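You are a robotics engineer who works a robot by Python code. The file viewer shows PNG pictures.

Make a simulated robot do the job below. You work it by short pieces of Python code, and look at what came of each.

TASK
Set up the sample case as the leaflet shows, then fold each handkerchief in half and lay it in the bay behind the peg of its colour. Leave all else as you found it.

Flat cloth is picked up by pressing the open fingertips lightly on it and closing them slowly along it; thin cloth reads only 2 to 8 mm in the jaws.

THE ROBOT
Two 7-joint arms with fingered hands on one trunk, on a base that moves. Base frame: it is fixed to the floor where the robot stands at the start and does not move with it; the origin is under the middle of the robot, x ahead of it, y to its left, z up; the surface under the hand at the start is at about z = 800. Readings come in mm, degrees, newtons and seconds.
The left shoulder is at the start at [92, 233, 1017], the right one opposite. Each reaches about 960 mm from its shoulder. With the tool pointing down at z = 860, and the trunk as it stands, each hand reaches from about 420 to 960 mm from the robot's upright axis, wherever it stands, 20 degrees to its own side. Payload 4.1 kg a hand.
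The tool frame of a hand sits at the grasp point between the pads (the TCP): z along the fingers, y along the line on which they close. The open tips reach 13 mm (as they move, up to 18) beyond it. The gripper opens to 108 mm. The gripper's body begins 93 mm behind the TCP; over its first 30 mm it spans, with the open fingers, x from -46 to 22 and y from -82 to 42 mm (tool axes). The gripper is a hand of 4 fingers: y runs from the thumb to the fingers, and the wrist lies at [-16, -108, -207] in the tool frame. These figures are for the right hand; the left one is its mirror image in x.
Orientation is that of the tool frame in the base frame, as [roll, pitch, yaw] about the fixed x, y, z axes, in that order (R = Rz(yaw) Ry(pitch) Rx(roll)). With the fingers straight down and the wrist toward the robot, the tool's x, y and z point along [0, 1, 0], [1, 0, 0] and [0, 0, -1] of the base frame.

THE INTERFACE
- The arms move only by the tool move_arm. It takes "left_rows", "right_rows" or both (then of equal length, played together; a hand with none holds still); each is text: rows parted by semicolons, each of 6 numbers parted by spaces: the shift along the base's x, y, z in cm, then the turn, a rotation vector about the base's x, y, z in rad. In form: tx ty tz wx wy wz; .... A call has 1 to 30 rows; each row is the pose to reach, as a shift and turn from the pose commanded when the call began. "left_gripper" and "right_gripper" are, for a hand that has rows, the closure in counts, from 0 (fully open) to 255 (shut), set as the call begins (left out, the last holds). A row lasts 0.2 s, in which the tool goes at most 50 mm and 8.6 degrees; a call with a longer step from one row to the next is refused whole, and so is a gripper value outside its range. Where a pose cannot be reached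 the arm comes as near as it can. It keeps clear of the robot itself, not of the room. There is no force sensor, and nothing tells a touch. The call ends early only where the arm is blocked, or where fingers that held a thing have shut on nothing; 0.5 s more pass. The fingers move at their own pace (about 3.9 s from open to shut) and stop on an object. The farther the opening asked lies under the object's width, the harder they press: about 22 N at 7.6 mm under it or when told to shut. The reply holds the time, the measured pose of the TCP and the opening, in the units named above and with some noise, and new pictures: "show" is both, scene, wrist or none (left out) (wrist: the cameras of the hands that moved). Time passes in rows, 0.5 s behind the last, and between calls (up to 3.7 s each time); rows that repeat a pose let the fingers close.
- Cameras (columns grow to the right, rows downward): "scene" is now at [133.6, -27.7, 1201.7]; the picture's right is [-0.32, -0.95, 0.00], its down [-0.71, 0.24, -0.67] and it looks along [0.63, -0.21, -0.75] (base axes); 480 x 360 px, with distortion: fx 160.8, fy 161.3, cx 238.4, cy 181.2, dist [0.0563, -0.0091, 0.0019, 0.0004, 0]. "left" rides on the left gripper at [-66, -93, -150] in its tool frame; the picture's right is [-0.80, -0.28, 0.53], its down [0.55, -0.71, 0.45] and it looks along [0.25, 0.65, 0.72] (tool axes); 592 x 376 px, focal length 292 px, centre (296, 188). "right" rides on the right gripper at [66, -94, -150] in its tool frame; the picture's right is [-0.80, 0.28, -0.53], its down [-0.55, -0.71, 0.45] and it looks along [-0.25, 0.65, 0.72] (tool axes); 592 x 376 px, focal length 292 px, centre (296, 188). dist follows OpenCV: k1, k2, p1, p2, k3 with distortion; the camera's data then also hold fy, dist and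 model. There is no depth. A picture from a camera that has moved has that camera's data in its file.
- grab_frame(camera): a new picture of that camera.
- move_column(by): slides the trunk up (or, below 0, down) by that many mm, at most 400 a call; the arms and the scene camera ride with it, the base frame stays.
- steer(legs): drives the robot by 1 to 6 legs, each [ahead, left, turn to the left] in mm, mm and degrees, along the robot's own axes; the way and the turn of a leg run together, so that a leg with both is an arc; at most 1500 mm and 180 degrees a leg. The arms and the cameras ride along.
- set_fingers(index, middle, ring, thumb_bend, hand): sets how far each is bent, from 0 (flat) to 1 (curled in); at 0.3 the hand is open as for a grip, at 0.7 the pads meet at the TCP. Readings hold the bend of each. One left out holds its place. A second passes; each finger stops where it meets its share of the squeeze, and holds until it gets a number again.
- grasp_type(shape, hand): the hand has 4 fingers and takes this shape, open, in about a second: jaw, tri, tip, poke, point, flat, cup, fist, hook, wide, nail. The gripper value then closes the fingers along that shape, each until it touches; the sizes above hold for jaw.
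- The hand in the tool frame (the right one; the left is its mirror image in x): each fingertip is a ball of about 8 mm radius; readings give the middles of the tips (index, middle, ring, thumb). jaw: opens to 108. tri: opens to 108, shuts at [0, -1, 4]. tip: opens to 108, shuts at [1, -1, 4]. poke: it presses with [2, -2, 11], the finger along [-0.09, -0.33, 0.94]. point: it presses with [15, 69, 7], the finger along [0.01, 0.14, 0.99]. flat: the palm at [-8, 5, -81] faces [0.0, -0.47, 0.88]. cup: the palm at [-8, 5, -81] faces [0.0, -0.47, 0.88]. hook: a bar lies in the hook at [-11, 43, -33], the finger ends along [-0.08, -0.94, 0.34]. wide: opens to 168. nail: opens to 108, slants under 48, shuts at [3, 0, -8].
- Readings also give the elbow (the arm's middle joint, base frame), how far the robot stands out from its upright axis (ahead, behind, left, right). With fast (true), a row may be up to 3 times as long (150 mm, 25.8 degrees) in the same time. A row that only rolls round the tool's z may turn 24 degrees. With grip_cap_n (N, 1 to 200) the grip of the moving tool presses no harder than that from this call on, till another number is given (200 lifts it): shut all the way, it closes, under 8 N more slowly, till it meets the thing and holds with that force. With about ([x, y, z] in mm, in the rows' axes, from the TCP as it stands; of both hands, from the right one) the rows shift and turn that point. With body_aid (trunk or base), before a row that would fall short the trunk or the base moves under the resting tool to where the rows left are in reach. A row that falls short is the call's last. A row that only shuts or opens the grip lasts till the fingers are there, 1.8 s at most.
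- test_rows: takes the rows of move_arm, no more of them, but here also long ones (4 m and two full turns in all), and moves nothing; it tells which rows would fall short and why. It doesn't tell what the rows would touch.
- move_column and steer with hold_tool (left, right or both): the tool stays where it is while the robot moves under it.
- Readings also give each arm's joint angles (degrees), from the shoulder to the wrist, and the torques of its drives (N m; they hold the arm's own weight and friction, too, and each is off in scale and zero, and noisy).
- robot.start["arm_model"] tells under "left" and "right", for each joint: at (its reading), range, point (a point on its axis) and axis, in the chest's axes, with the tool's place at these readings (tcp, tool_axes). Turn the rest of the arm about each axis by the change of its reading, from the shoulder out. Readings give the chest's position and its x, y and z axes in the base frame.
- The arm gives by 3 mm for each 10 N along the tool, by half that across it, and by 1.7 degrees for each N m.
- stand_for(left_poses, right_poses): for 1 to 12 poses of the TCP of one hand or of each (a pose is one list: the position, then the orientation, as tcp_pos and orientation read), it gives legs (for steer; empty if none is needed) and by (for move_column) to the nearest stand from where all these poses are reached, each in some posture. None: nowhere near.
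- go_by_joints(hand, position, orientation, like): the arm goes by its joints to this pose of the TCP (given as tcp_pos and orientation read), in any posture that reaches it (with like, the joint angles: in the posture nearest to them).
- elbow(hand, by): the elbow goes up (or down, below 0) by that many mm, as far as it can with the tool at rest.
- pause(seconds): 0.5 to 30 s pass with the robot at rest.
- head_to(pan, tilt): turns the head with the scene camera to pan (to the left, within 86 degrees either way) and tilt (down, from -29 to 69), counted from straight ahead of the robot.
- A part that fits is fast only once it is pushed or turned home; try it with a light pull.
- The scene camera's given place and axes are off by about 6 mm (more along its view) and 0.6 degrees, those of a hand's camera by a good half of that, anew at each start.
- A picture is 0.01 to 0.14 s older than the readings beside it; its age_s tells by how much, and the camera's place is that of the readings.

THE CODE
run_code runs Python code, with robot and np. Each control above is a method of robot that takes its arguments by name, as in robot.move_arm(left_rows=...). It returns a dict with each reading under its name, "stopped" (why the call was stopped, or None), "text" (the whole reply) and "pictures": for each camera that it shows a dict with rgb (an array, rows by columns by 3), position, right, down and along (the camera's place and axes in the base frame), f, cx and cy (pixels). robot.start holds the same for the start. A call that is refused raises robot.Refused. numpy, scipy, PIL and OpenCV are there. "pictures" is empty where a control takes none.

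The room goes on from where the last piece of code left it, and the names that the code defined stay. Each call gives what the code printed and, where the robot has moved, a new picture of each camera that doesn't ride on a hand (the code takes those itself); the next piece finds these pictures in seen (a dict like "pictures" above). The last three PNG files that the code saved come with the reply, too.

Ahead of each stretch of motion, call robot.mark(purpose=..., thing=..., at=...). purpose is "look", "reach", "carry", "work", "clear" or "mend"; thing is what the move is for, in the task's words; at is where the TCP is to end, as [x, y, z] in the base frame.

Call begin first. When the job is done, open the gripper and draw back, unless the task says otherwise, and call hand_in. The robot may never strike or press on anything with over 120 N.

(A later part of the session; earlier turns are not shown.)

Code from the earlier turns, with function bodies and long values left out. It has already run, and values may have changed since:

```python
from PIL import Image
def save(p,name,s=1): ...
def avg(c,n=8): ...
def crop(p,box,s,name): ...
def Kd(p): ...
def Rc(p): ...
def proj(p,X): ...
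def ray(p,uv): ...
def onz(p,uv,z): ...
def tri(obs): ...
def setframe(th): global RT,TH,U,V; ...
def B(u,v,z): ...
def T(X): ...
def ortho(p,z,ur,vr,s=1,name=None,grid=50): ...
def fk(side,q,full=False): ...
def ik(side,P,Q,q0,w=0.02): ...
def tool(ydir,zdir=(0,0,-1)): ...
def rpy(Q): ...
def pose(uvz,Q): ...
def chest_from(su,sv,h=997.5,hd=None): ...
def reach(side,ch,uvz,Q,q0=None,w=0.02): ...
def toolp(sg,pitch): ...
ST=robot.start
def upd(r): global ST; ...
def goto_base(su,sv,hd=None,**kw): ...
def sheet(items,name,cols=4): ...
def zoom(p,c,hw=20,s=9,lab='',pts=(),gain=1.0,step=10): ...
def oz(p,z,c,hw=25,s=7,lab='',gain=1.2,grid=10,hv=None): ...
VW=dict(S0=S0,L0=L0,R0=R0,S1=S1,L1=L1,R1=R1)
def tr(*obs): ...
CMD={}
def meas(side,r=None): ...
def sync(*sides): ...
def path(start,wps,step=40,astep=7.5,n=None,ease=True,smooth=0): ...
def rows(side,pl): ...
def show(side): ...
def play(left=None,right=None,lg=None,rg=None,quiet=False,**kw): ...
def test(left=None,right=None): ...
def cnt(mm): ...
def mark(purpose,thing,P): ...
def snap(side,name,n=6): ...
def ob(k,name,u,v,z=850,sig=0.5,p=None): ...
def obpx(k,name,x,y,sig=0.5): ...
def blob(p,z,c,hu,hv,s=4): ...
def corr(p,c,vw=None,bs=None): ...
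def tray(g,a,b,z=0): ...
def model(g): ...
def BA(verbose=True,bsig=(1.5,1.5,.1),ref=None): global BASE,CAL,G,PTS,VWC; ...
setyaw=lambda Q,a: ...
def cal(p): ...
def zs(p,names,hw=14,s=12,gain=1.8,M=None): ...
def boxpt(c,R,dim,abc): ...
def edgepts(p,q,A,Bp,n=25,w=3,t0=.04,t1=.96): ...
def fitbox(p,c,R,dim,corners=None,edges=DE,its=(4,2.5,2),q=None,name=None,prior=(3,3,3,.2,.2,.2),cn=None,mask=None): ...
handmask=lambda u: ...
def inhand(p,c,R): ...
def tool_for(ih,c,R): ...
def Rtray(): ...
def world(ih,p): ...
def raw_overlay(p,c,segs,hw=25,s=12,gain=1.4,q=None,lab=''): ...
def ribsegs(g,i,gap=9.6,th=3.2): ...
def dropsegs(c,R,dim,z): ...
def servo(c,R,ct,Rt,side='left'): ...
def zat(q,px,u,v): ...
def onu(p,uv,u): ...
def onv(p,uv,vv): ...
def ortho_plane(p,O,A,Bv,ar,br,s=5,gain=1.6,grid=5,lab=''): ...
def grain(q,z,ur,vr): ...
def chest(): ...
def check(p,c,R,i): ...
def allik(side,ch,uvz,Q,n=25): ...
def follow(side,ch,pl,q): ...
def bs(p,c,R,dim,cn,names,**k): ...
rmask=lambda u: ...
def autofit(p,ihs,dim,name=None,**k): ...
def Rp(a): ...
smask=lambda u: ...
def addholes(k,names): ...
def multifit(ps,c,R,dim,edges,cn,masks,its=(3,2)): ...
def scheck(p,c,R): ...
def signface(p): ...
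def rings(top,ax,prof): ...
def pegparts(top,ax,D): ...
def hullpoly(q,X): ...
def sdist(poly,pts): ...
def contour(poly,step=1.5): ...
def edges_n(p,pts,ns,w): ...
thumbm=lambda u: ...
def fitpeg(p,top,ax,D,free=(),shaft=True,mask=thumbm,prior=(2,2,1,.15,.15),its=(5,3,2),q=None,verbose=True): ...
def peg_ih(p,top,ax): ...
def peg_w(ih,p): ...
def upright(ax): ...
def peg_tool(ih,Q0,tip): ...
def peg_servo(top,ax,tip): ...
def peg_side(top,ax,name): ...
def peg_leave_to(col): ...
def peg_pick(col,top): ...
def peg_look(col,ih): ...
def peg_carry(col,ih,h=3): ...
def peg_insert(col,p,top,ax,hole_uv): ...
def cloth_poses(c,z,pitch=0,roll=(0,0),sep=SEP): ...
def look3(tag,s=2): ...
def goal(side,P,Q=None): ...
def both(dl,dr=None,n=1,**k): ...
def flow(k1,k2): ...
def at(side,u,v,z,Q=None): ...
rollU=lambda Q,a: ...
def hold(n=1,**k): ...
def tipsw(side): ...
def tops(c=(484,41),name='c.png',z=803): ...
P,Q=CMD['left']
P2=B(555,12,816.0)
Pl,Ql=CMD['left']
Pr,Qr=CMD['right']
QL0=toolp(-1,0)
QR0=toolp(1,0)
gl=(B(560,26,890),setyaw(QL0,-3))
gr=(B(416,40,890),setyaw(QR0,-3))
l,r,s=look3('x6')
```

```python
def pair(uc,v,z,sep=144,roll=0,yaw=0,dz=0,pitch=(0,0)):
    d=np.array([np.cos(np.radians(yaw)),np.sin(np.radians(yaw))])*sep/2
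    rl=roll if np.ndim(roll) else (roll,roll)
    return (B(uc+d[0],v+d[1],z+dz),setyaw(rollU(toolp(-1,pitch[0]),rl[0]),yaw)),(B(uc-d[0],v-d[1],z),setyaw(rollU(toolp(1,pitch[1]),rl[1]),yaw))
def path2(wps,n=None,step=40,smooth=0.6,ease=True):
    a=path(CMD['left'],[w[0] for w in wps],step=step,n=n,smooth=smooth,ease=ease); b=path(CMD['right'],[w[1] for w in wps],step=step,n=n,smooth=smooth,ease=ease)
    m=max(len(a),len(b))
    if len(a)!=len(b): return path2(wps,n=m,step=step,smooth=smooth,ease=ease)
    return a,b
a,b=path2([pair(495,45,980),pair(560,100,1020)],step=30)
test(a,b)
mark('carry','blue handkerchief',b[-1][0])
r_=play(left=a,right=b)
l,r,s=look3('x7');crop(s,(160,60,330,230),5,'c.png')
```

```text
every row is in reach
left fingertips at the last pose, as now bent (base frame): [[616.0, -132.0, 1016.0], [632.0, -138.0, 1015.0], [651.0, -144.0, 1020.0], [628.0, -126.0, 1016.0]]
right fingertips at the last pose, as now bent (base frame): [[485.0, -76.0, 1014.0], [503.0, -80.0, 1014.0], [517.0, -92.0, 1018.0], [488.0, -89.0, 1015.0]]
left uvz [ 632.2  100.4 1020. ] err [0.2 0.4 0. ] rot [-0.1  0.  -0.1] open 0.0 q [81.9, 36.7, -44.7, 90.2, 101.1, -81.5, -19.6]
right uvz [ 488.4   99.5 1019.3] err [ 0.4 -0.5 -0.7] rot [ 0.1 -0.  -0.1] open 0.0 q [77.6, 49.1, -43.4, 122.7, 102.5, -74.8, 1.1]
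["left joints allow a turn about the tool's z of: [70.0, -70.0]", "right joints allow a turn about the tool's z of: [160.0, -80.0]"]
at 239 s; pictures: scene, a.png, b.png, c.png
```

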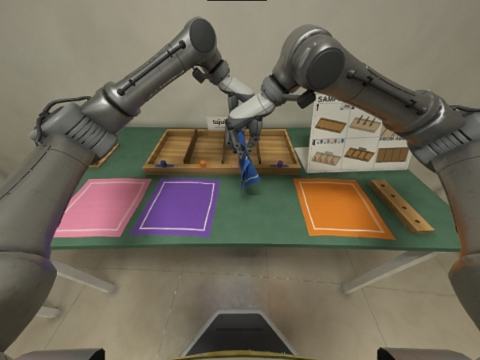

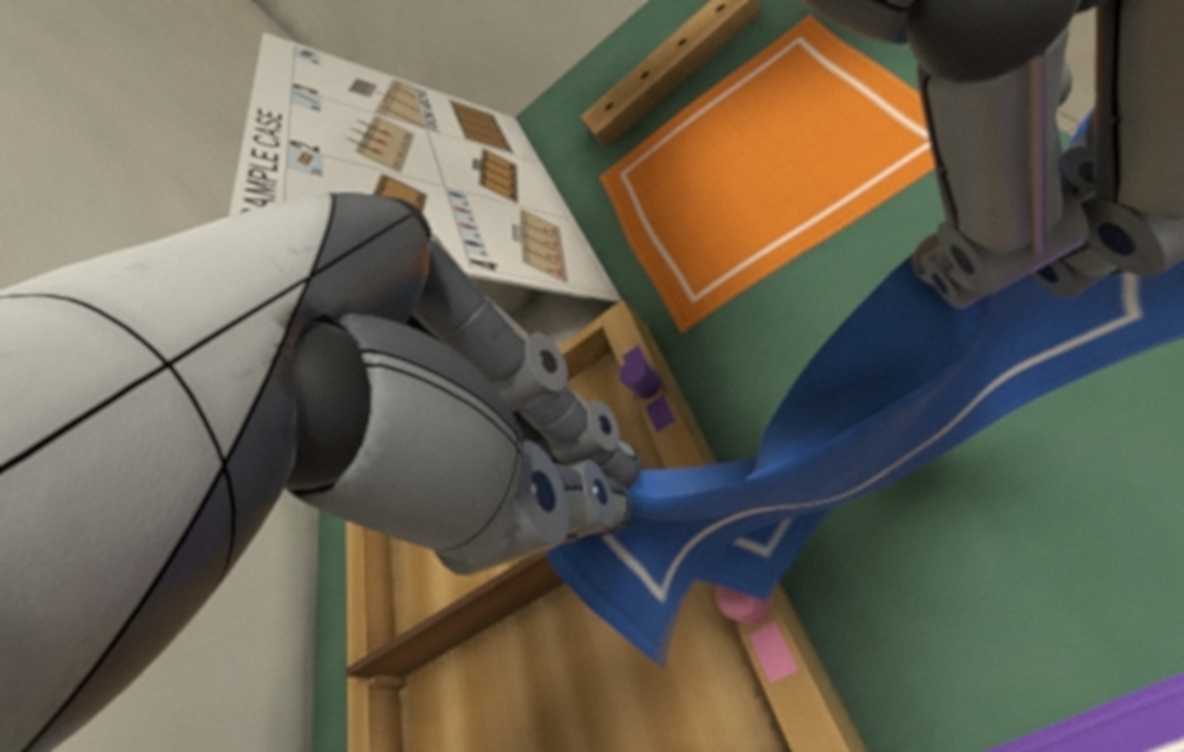

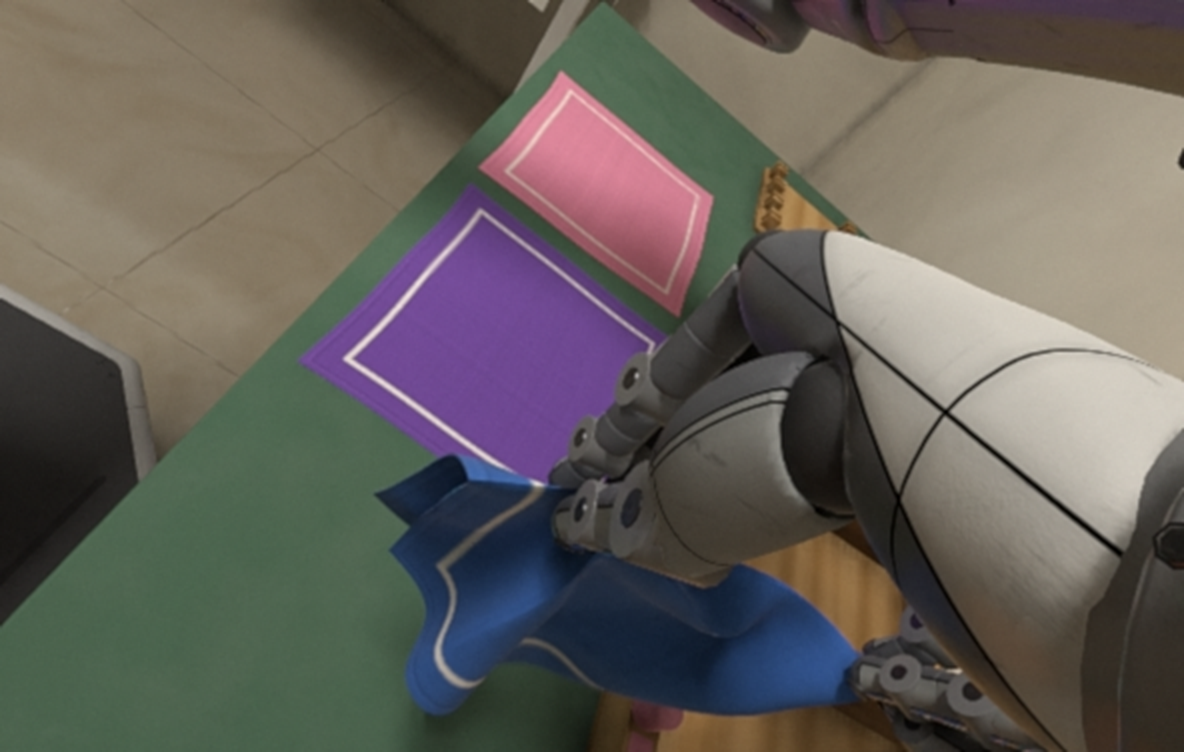

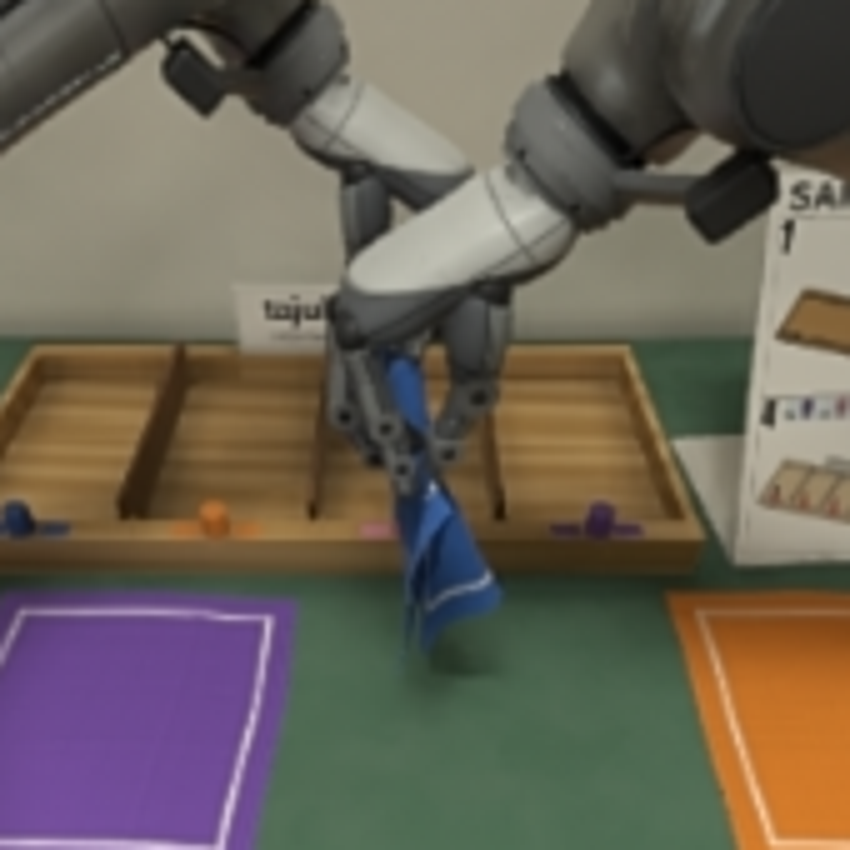

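```python
def chk(base,pp,h=1077,q0=None):
    out=[]
    for side,(P,Q) in zip(('left','right'),pp):
        q=np.array(ST[side+'_joint angles']) if q0 is None else q0[side]
        res=reach(side,chest_from(*base,h),T(P),Q,q)
        out.append(res)
    return out
for base in [(120,360),(120,385),(120,410),(100,385)]:
  for pp in [pair(799,365,935),pair(799,455,832,roll=-15),pair(799,490,900,roll=-15)]:
    print(base,[ (np.round(o[0]),np.round(o[1:],1)) if False else o for o in chk(base,pp)])
```

```text
(120, 360) [(array([ 81.3,  26.8, -47.5,  61. ,  98.5, -81. , -42.5]), np.float64(0.010385154899961597)), (array([ 73.4,  40.4, -50.7, 103.6,  96.1, -72.3, -15.3]), np.float64(0.0036545226476284633))]
(120, 360) [(array([ 64.2,  33.2, -37.8,  62.7, 104.7, -76.4, -59.5]), np.float64(0.010332116302703172)), (array([ 78.5,  23. , -66.1,  90.4,  84.8, -73.7,  -9.9]), np.float64(0.006143902180532529))]
(120, 360) [(array([ 67.5,  37.8, -35. ,  64.1, 107.4, -81.7, -56.6]), np.float64(0.009343046202941777)), (array([ 85.5,  19.8, -63. ,  85.9,  89.3, -77.5,  -8.7]), np.float64(0.007894671674736349))]
(120, 385) [(array([ 82.6,  24.1, -48.1,  58.8,  97.8, -80.1, -41.9]), np.float64(0.011645583063954931)), (array([ 71.9,  43.2, -49.4, 104.8,  97.5, -73. , -17.1]), np.float64(0.003630616600816373))]
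(120, 385) [(array([ 64.9,  31.4, -38.8,  62.9, 103.8, -74.8, -57.9]), np.float64(0.010174897192218731)), (array([ 77.1,  26.3, -65.4,  93.5,  85. , -74.2, -10.4]), np.float64(0.005404456262054492))]
(120, 385) [(array([ 68.1,  36.2, -36. ,  64.8, 106.6, -80. , -54.8]), np.float64(0.00897526250182994)), (array([ 84.1,  23.1, -62.5,  89.4,  89.6, -78. ,  -8.7]), np.float64(0.006861425361752509))]
(120, 410) [(array([ 84. ,  21.2, -48.6,  56.1,  97.3, -79.3, -41.7]), np.float64(0.013507761685997507)), (array([ 70.5,  45.9, -48. , 105.8,  99. , -73.8, -19. ]), np.float64(0.003710346467052862))]
(120, 410) [(array([ 65.8,  29.5, -39.8,  62.7, 102.9, -73.3, -56.4]), np.float64(0.01020280483861046)), (array([ 75.7,  29.4, -64.7,  96.2,  85.4, -74.6, -11.2]), np.float64(0.004806155386249012))]
(120, 410) [(array([ 68.8,  34.4, -37. ,  65.2, 105.6, -78.4, -53.2]), np.float64(0.008766244480646154)), (array([ 82.7,  26.4, -61.8,  92.5,  90. , -78.4,  -9.1]), np.float64(0.006029960237207553))]
(100, 385) [(array([ 85.5,  20.4, -47.4,  47.9,  97.9, -81.5, -48.1]), np.float64(0.02178361651444065)), (array([ 72.8,  41.7, -49.4, 100.1,  98.1, -73.8, -20.2]), np.float64(0.0047481341723538744))]
(100, 385) [(array([ 68.3,  28.2, -38.2,  53.2, 103.9, -76.9, -62.8]), np.float64(0.016598545141551128)), (array([ 77.8,  25. , -65.1,  88.5,  86.1, -74.3, -14. ]), np.float64(0.006815024520987685))]
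(100, 385) [(array([ 71.3,  33.2, -35.9,  55.7, 106.2, -82. , -59.4]), np.float64(0.014262128455072399)), (array([ 84.7,  21.8, -62.2,  84.3,  90.3, -78.2, -12.5]), np.float64(0.0085558804401676))]
at 239 s; pictures: none, as the robot has not moved
```

```python
mark('carry','blue handkerchief',B(613,376,1020))
r_=goto_base(110,390); sync()
show('left');show('right')
l,r,s=look3('x8');save(s,'c.png',2)
```

```text
base [114.7 390.7] -20.7
left uvz [ 759.2  387.3 1019.6] err [0. 0. 0.] rot [0. 0. 0.] open 0.0 q [81.9, 36.7, -44.7, 90.3, 101.1, -81.4, -19.6]
right uvz [ 615.   385.9 1018.7] err [0. 0. 0.] rot [0. 0. 0.] open 0.0 q [77.5, 49.0, -43.5, 122.9, 102.3, -74.7, 1.2]
at 243 s; pictures: scene, a.png, b.png, c.png
```

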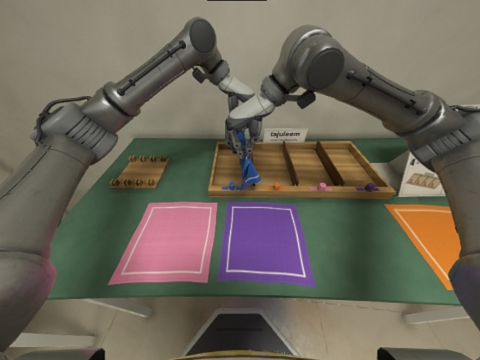

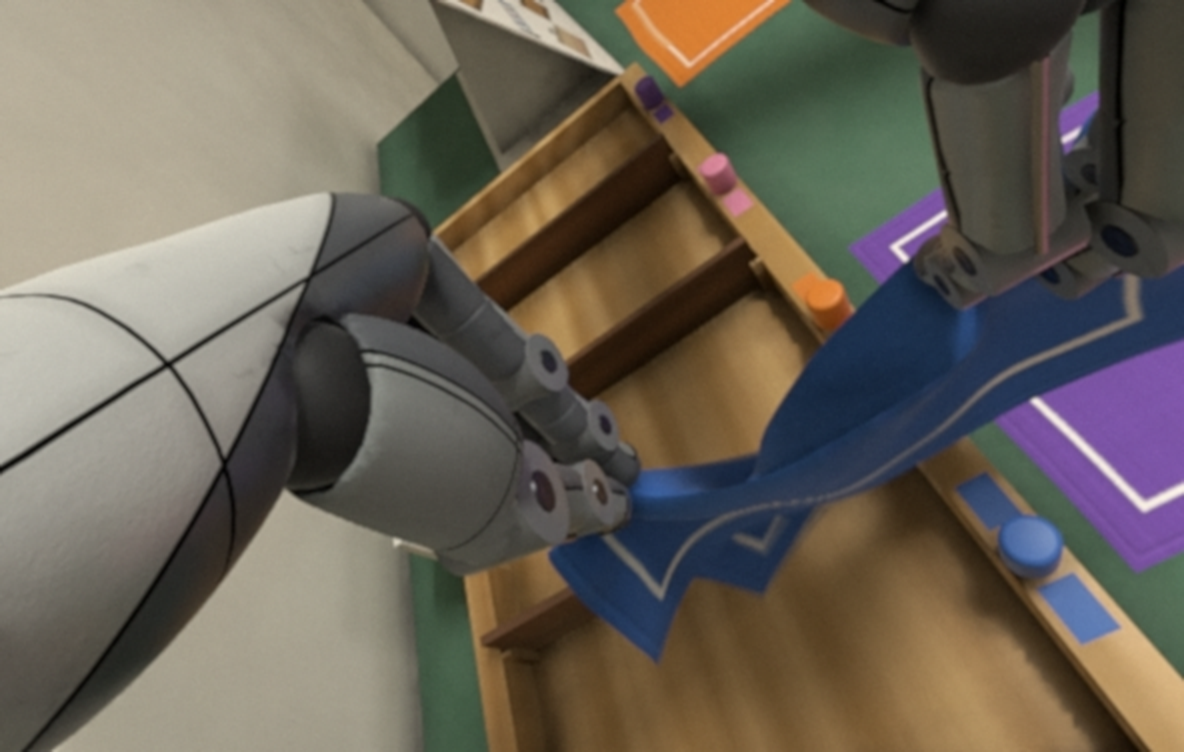

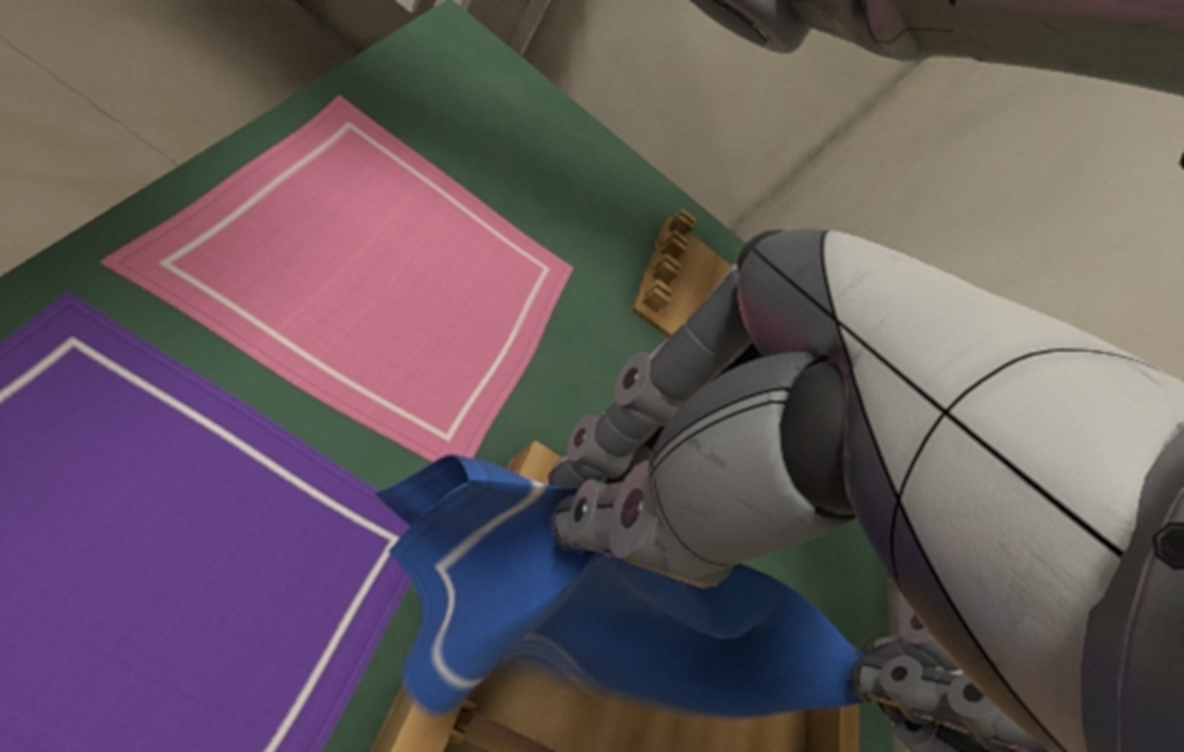

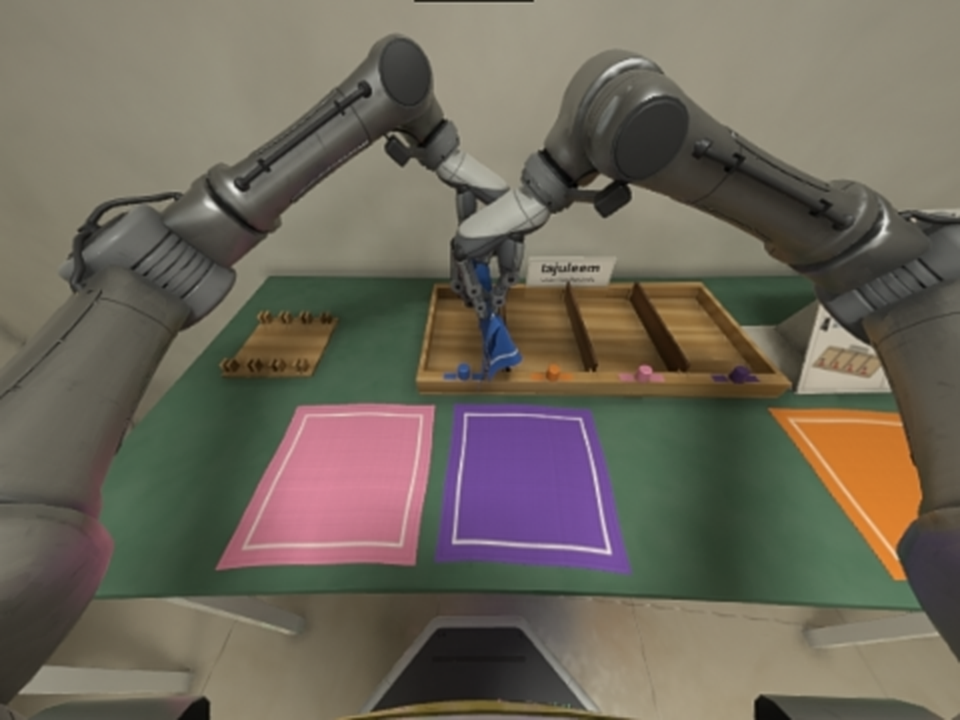

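```python
pr=cal(r);ps=cal(s)
sheet([oz(pr,803,(485,602),hw=150,s=2.4,lab='R',grid=50),oz(ps,803,(485,602),hw=150,s=2.4,lab='S',grid=50)],'p.png',2)
VW['pinkR']=r;VW['pinkS']=s
a,b=path2([pair(790,372,985,dz=-4),pair(799,372,935,dz=-8),pair(799,392,898,roll=-4,dz=-10)],step=26)
test(a,b)
mark('carry','blue handkerchief',b[-1][0])
r_=play(left=a,right=b)
l,r,s=look3('x9');crop(s,(170,90,330,230),5,'c.png')
```

```text
every row is in reach
left fingertips at the last pose, as now bent (base frame): [[943.0, 55.0, 885.0], [959.0, 49.0, 884.0], [978.0, 43.0, 889.0], [955.0, 60.0, 884.0]]
right fingertips at the last pose, as now bent (base frame): [[813.0, 111.0, 893.0], [830.0, 107.0, 893.0], [844.0, 96.0, 897.0], [815.0, 98.0, 895.0]]
left uvz [872.  391.9 887.6] err [ 1.  -0.1 -0.4] rot [-0.   0.1  0.1] open 0.0 q [78.4, 24.3, -46.6, 57.5, 98.5, -77.0, -47.4]
right uvz [727.1 391.6 898.2] err [ 0.1 -0.4  0.2] rot [ 0.1  0.2 -0.1] open 0.0 q [72.0, 39.5, -52.2, 102.4, 92.8, -74.4, -16.2]
["left joints allow a turn about the tool's z of: [10.0, -70.0]", "right joints allow a turn about the tool's z of: [140.0, -70.0]"]
at 245 s; pictures: scene, a.png, b.png, c.png
```

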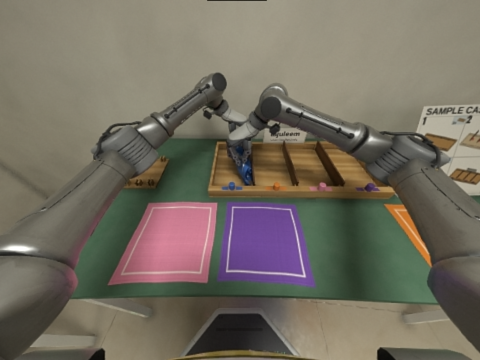

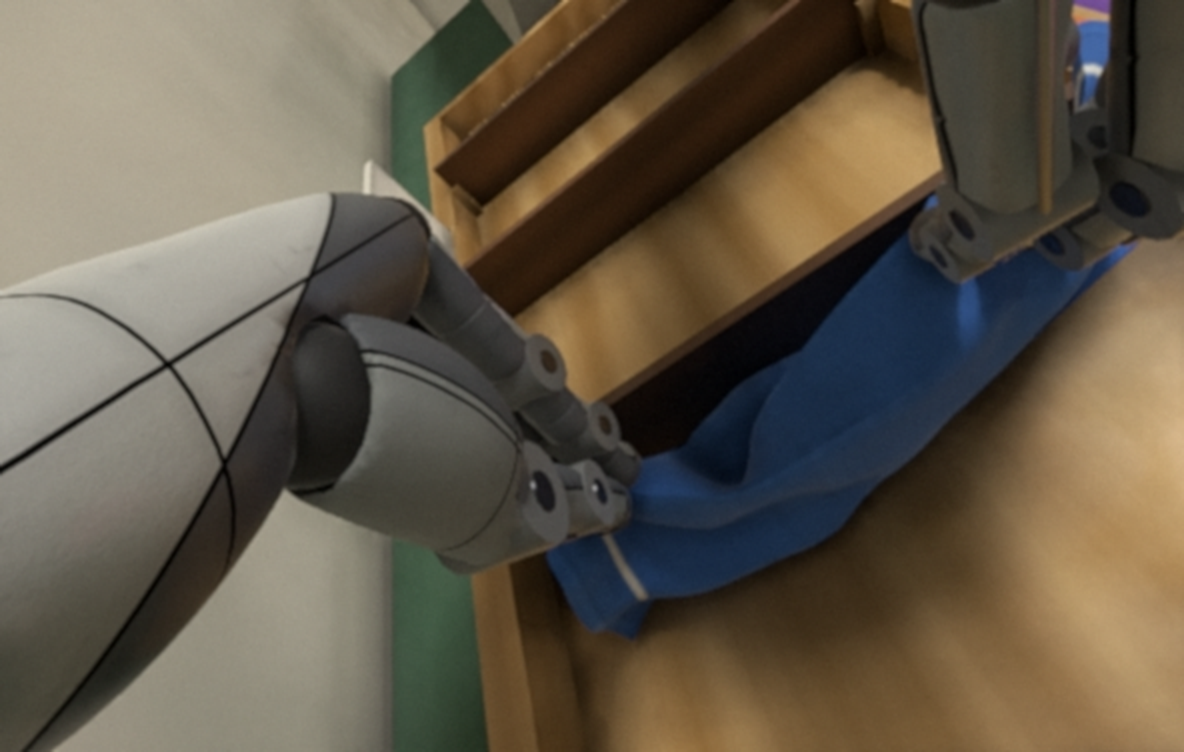

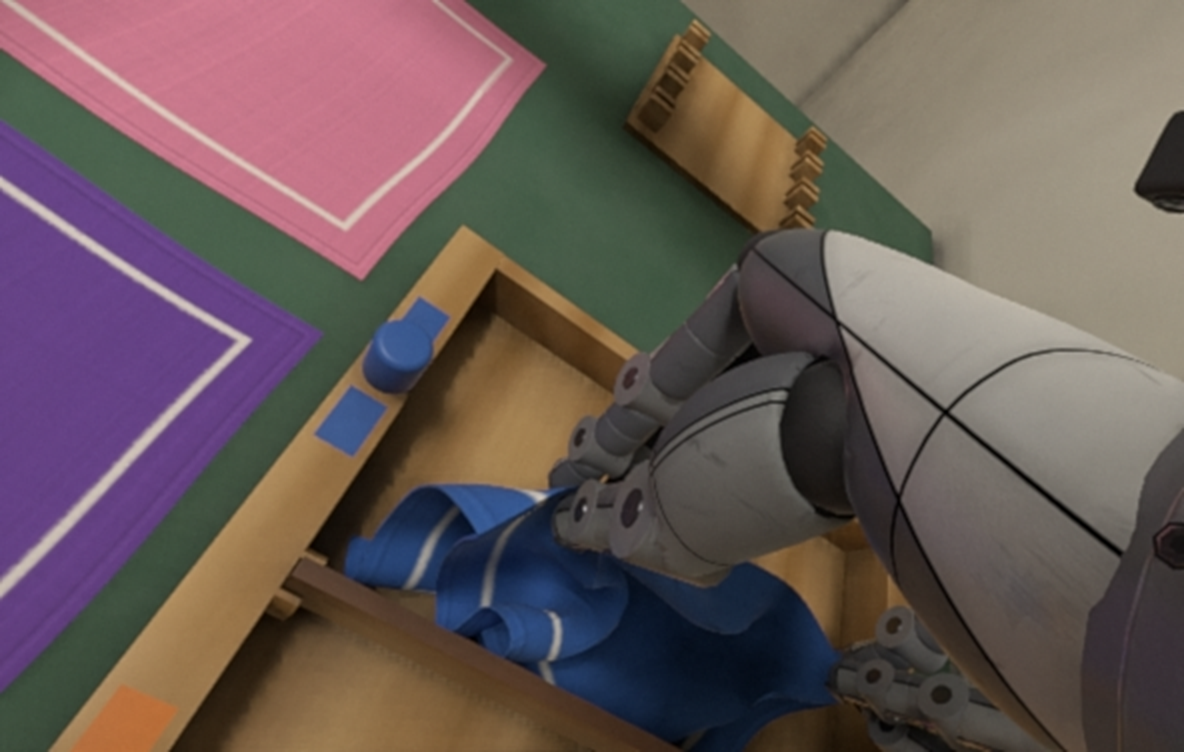

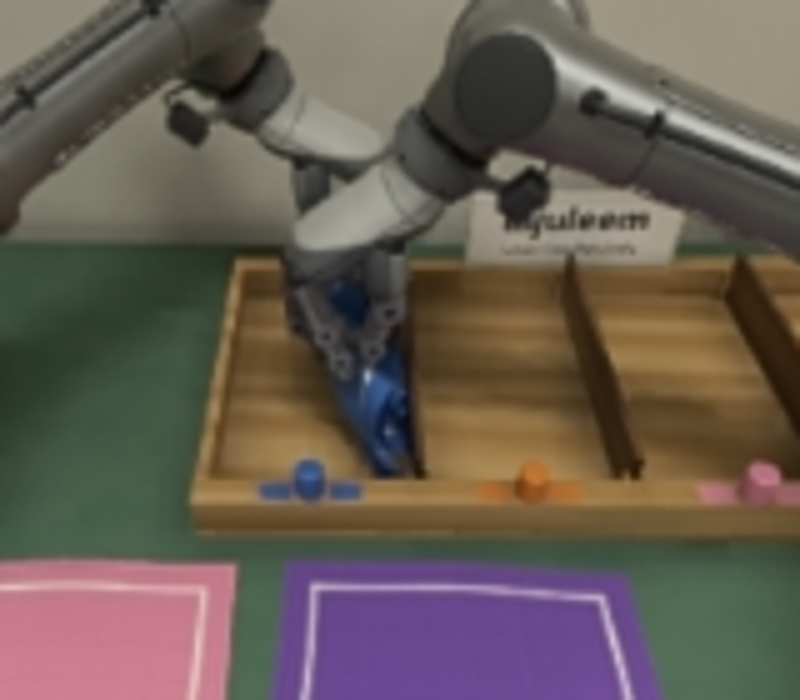

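```python
a,b=path2([pair(799,420,890,roll=-9,dz=-10,sep=146),pair(799,445,866,roll=-13,dz=-8,sep=147)],step=16)
mark('carry','blue handkerchief',b[-1][0])
r_=play(left=a,right=b)
l,r,s=look3('x10');crop(s,(170,90,330,230),5,'c.png')
```

```text
left uvz [873.1 445.7 858.1] err [0.6 0.7 0.1] rot [-0.2  0.3  0.1] open 0.0 q [70.4, 29.1, -40.2, 59.4, 103.2, -75.9, -55.6]
right uvz [725.6 444.9 865.9] err [ 0.1 -0.1 -0.1] rot [-0.  0.  0.] open 0.0 q [77.3, 30.4, -60.5, 96.1, 87.6, -76.8, -11.5]
["left joints allow a turn about the tool's z of: [20.0, -80.0]", "right joints allow a turn about the tool's z of: [150.0, -70.0]"]
at 248 s; pictures: scene, a.png, b.png, c.png
```

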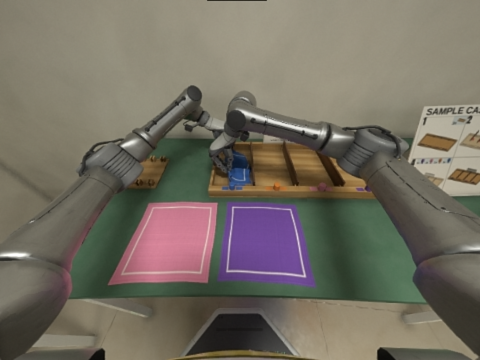

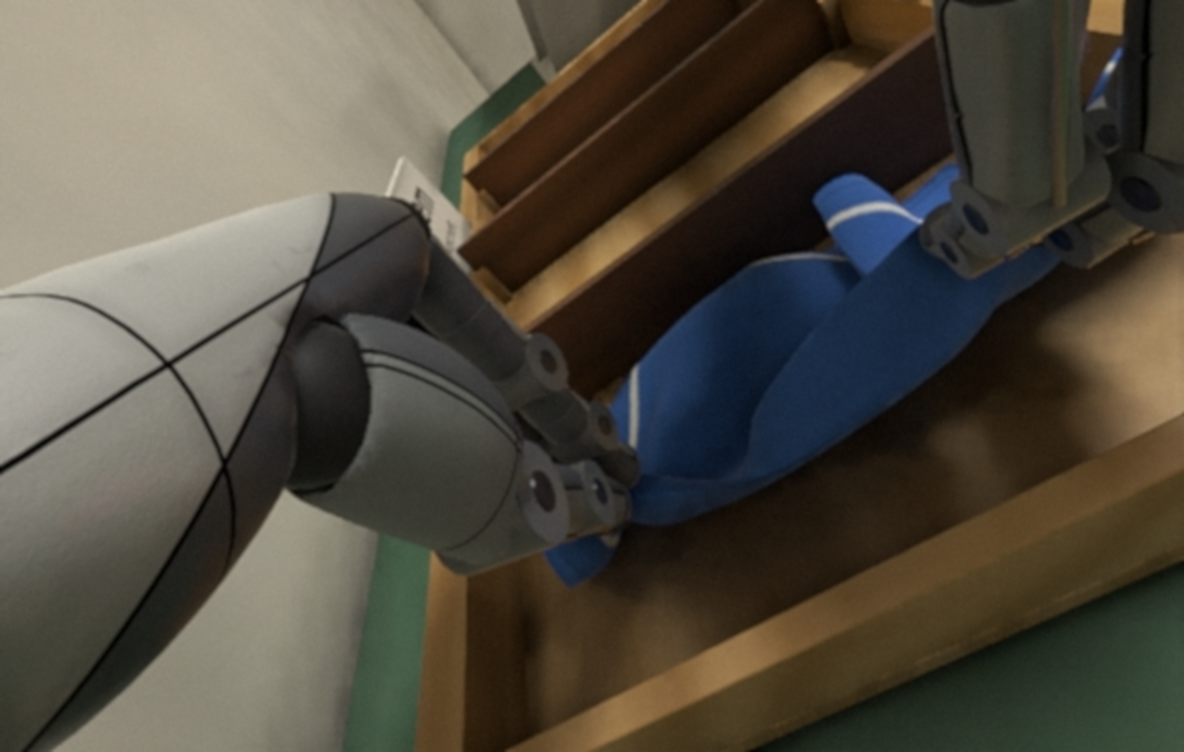

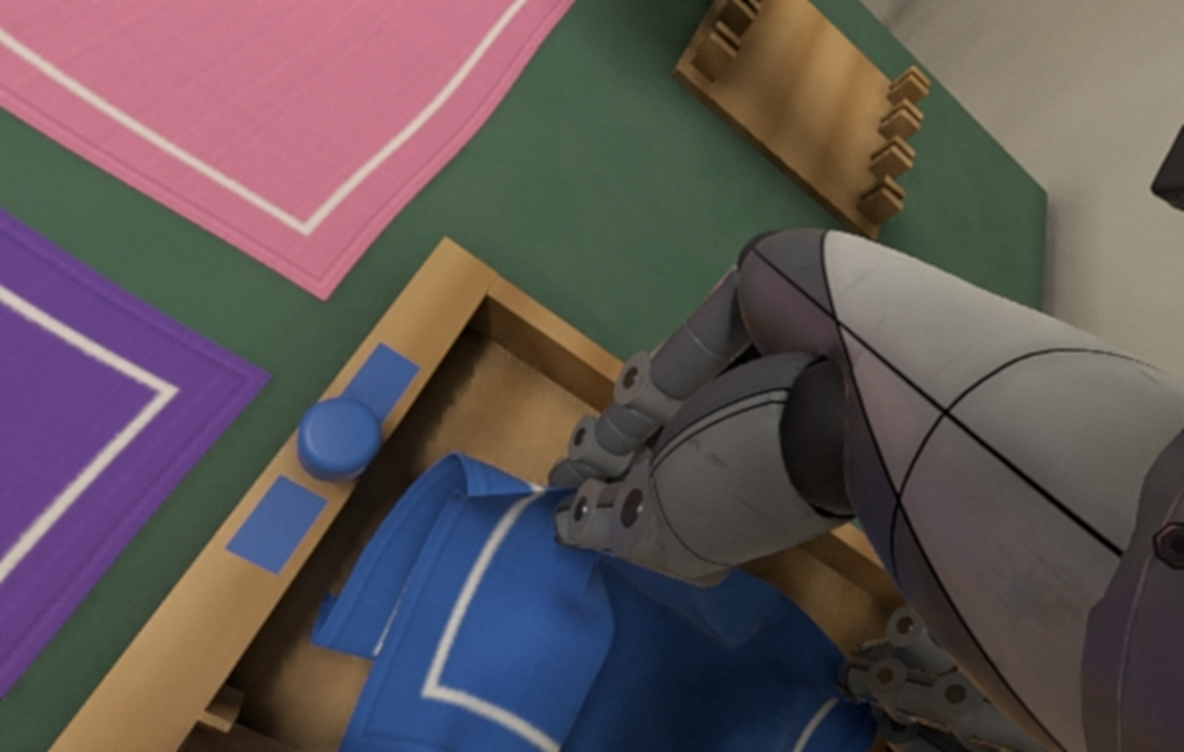

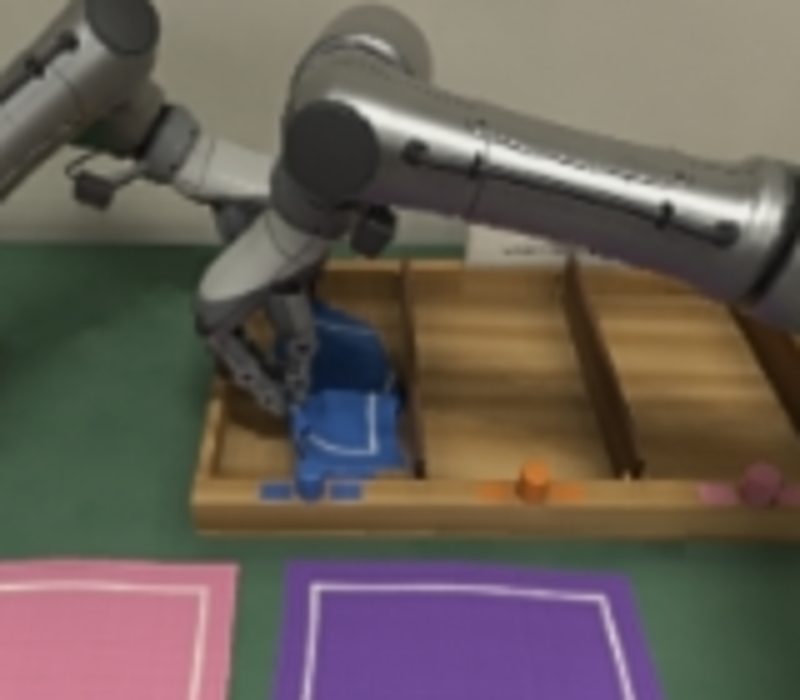

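```python
def cr(p,box,s,gain=1.6,gam=0.8):
    im=np.clip(255*(p['rgb']/255.)**gam*gain**gam,0,255).astype(np.uint8)
    im=Image.fromarray(im).crop(box); return im.resize((im.width*s,im.height*s),Image.BICUBIC)
cr(l,(250,50,570,310),4).save('a.png'); cr(r,(130,200,460,376),4).save('b.png')
sheet([oz(cal(p),815,(799,421),hw=150,hv=100,s=2.5,lab=n,gain=1.8,grid=50) for p,n in((l,'L'),(r,'R'),(s,'S'))],'c.png',3)
```

```text
at 248 s; pictures: a.png, b.png, c.png
```

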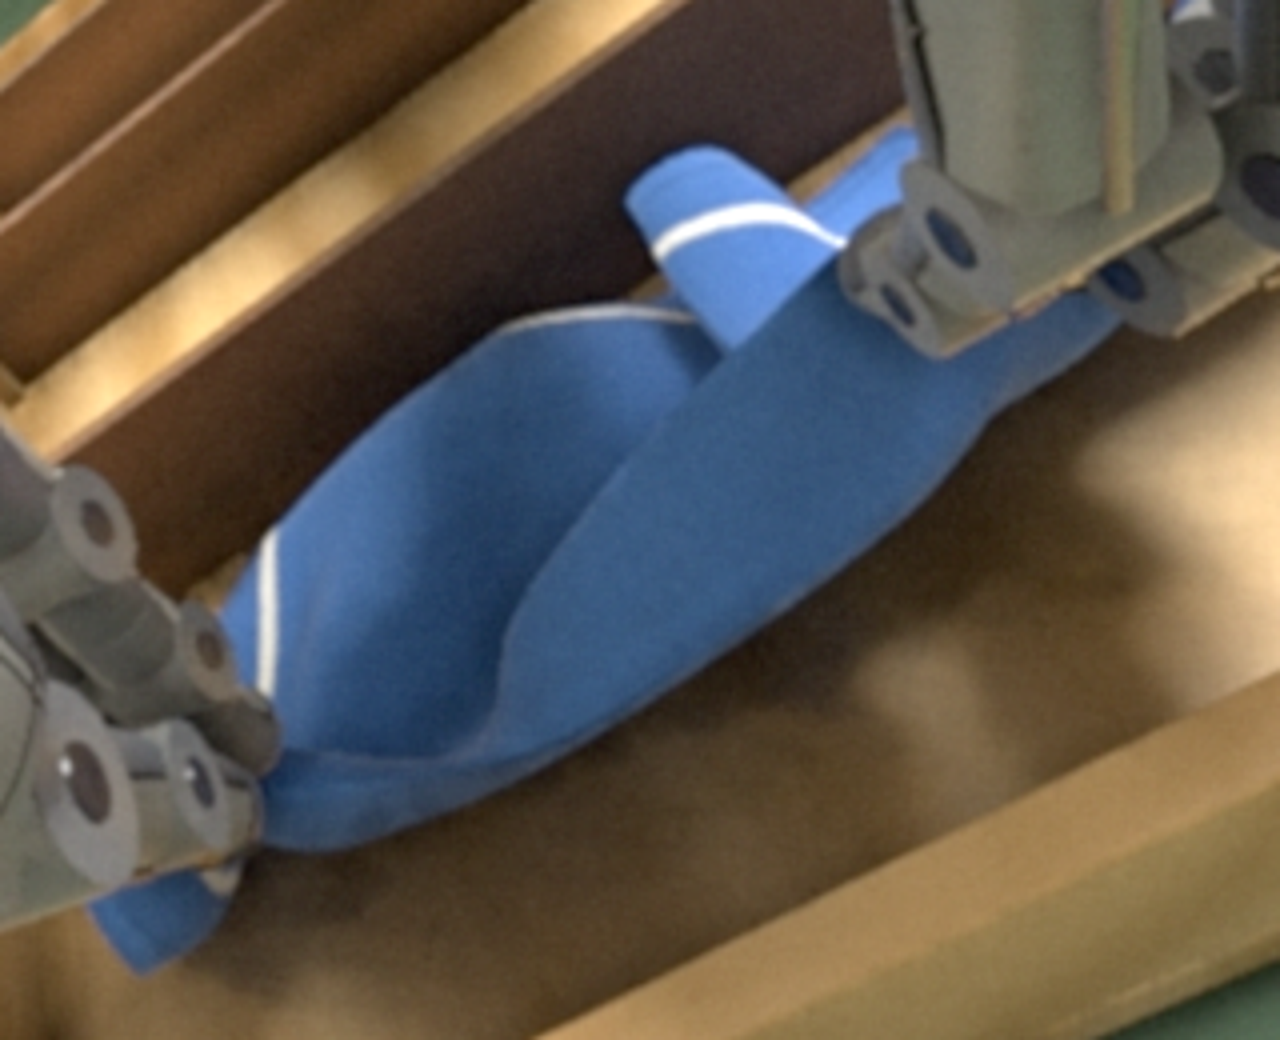

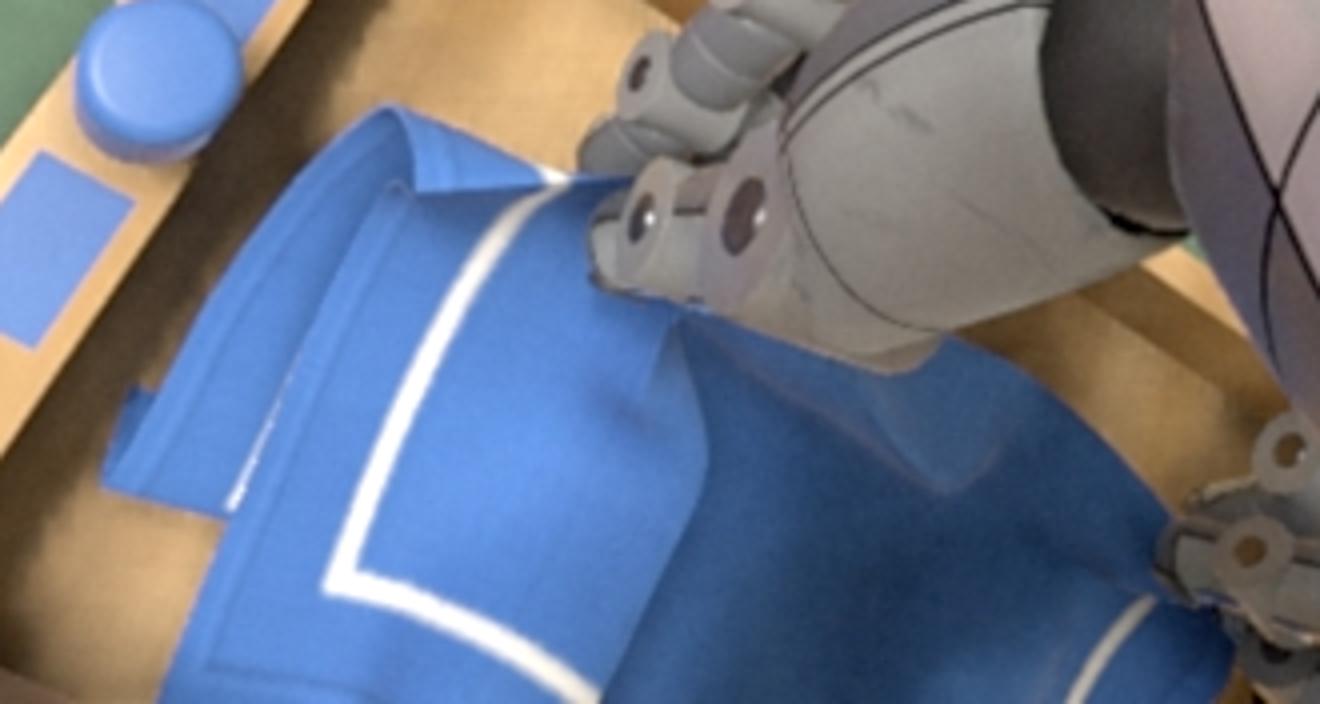

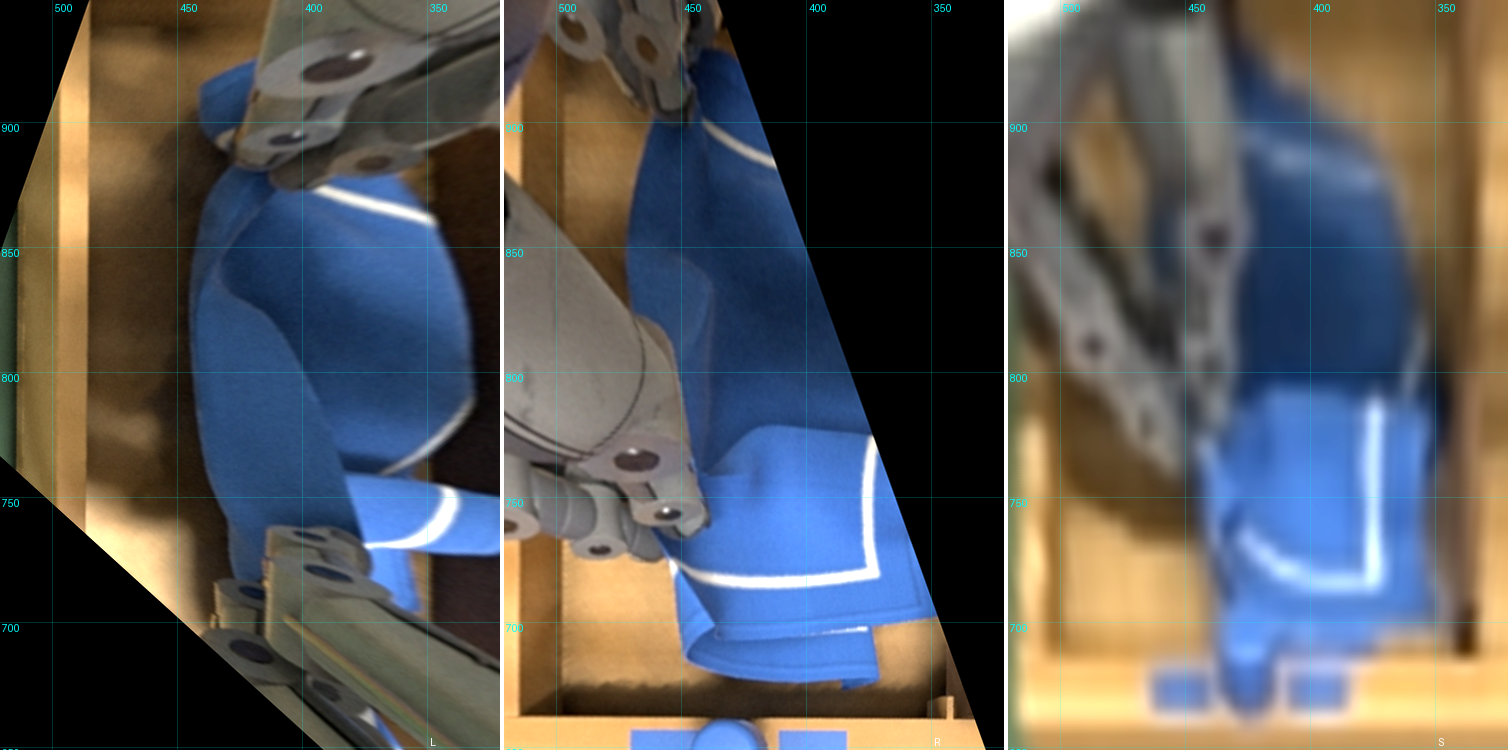

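```python
a,b=path2([pair(799,415,935,roll=-6,dz=-8,sep=150),pair(799,365,985,roll=0,dz=-8,sep=153),pair(799,322,975,roll=0,dz=-8,sep=154),pair(799,318,938,roll=0,dz=-8,sep=154)],step=30)
test(a,b)
mark('mend','blue handkerchief',b[-1][0])
r_=play(left=a,right=b)
l,r,s=look3('x11');crop(s,(190,90,350,230),5,'c.png')
```

```text
every row is in reach
left fingertips at the last pose, as now bent (base frame): [[921.0, -16.0, 927.0], [937.0, -22.0, 926.0], [956.0, -28.0, 931.0], [933.0, -10.0, 928.0]]
right fingertips at the last pose, as now bent (base frame): [[781.0, 45.0, 933.0], [799.0, 40.0, 933.0], [813.0, 28.0, 937.0], [784.0, 31.0, 934.0]]
left uvz [875.9 317.5 930.3] err [-0.1 -0.5  0.3] rot [ 0.1 -0.1  0. ] open 0.0 q [88.6, 13.6, -47.1, 42.9, 95.6, -79.6, -46.9]
right uvz [722.5 318.7 938. ] err [0.5 0.7 0. ] rot [-0.2  0.1 -0.1] open 0.0 q [68.9, 49.0, -44.6, 106.2, 100.8, -76.4, -21.2]
["left joints allow a turn about the tool's z of: [0.0, -70.0]", "right joints allow a turn about the tool's z of: [140.0, -70.0]"]
at 251 s; pictures: scene, a.png, b.png, c.png
```

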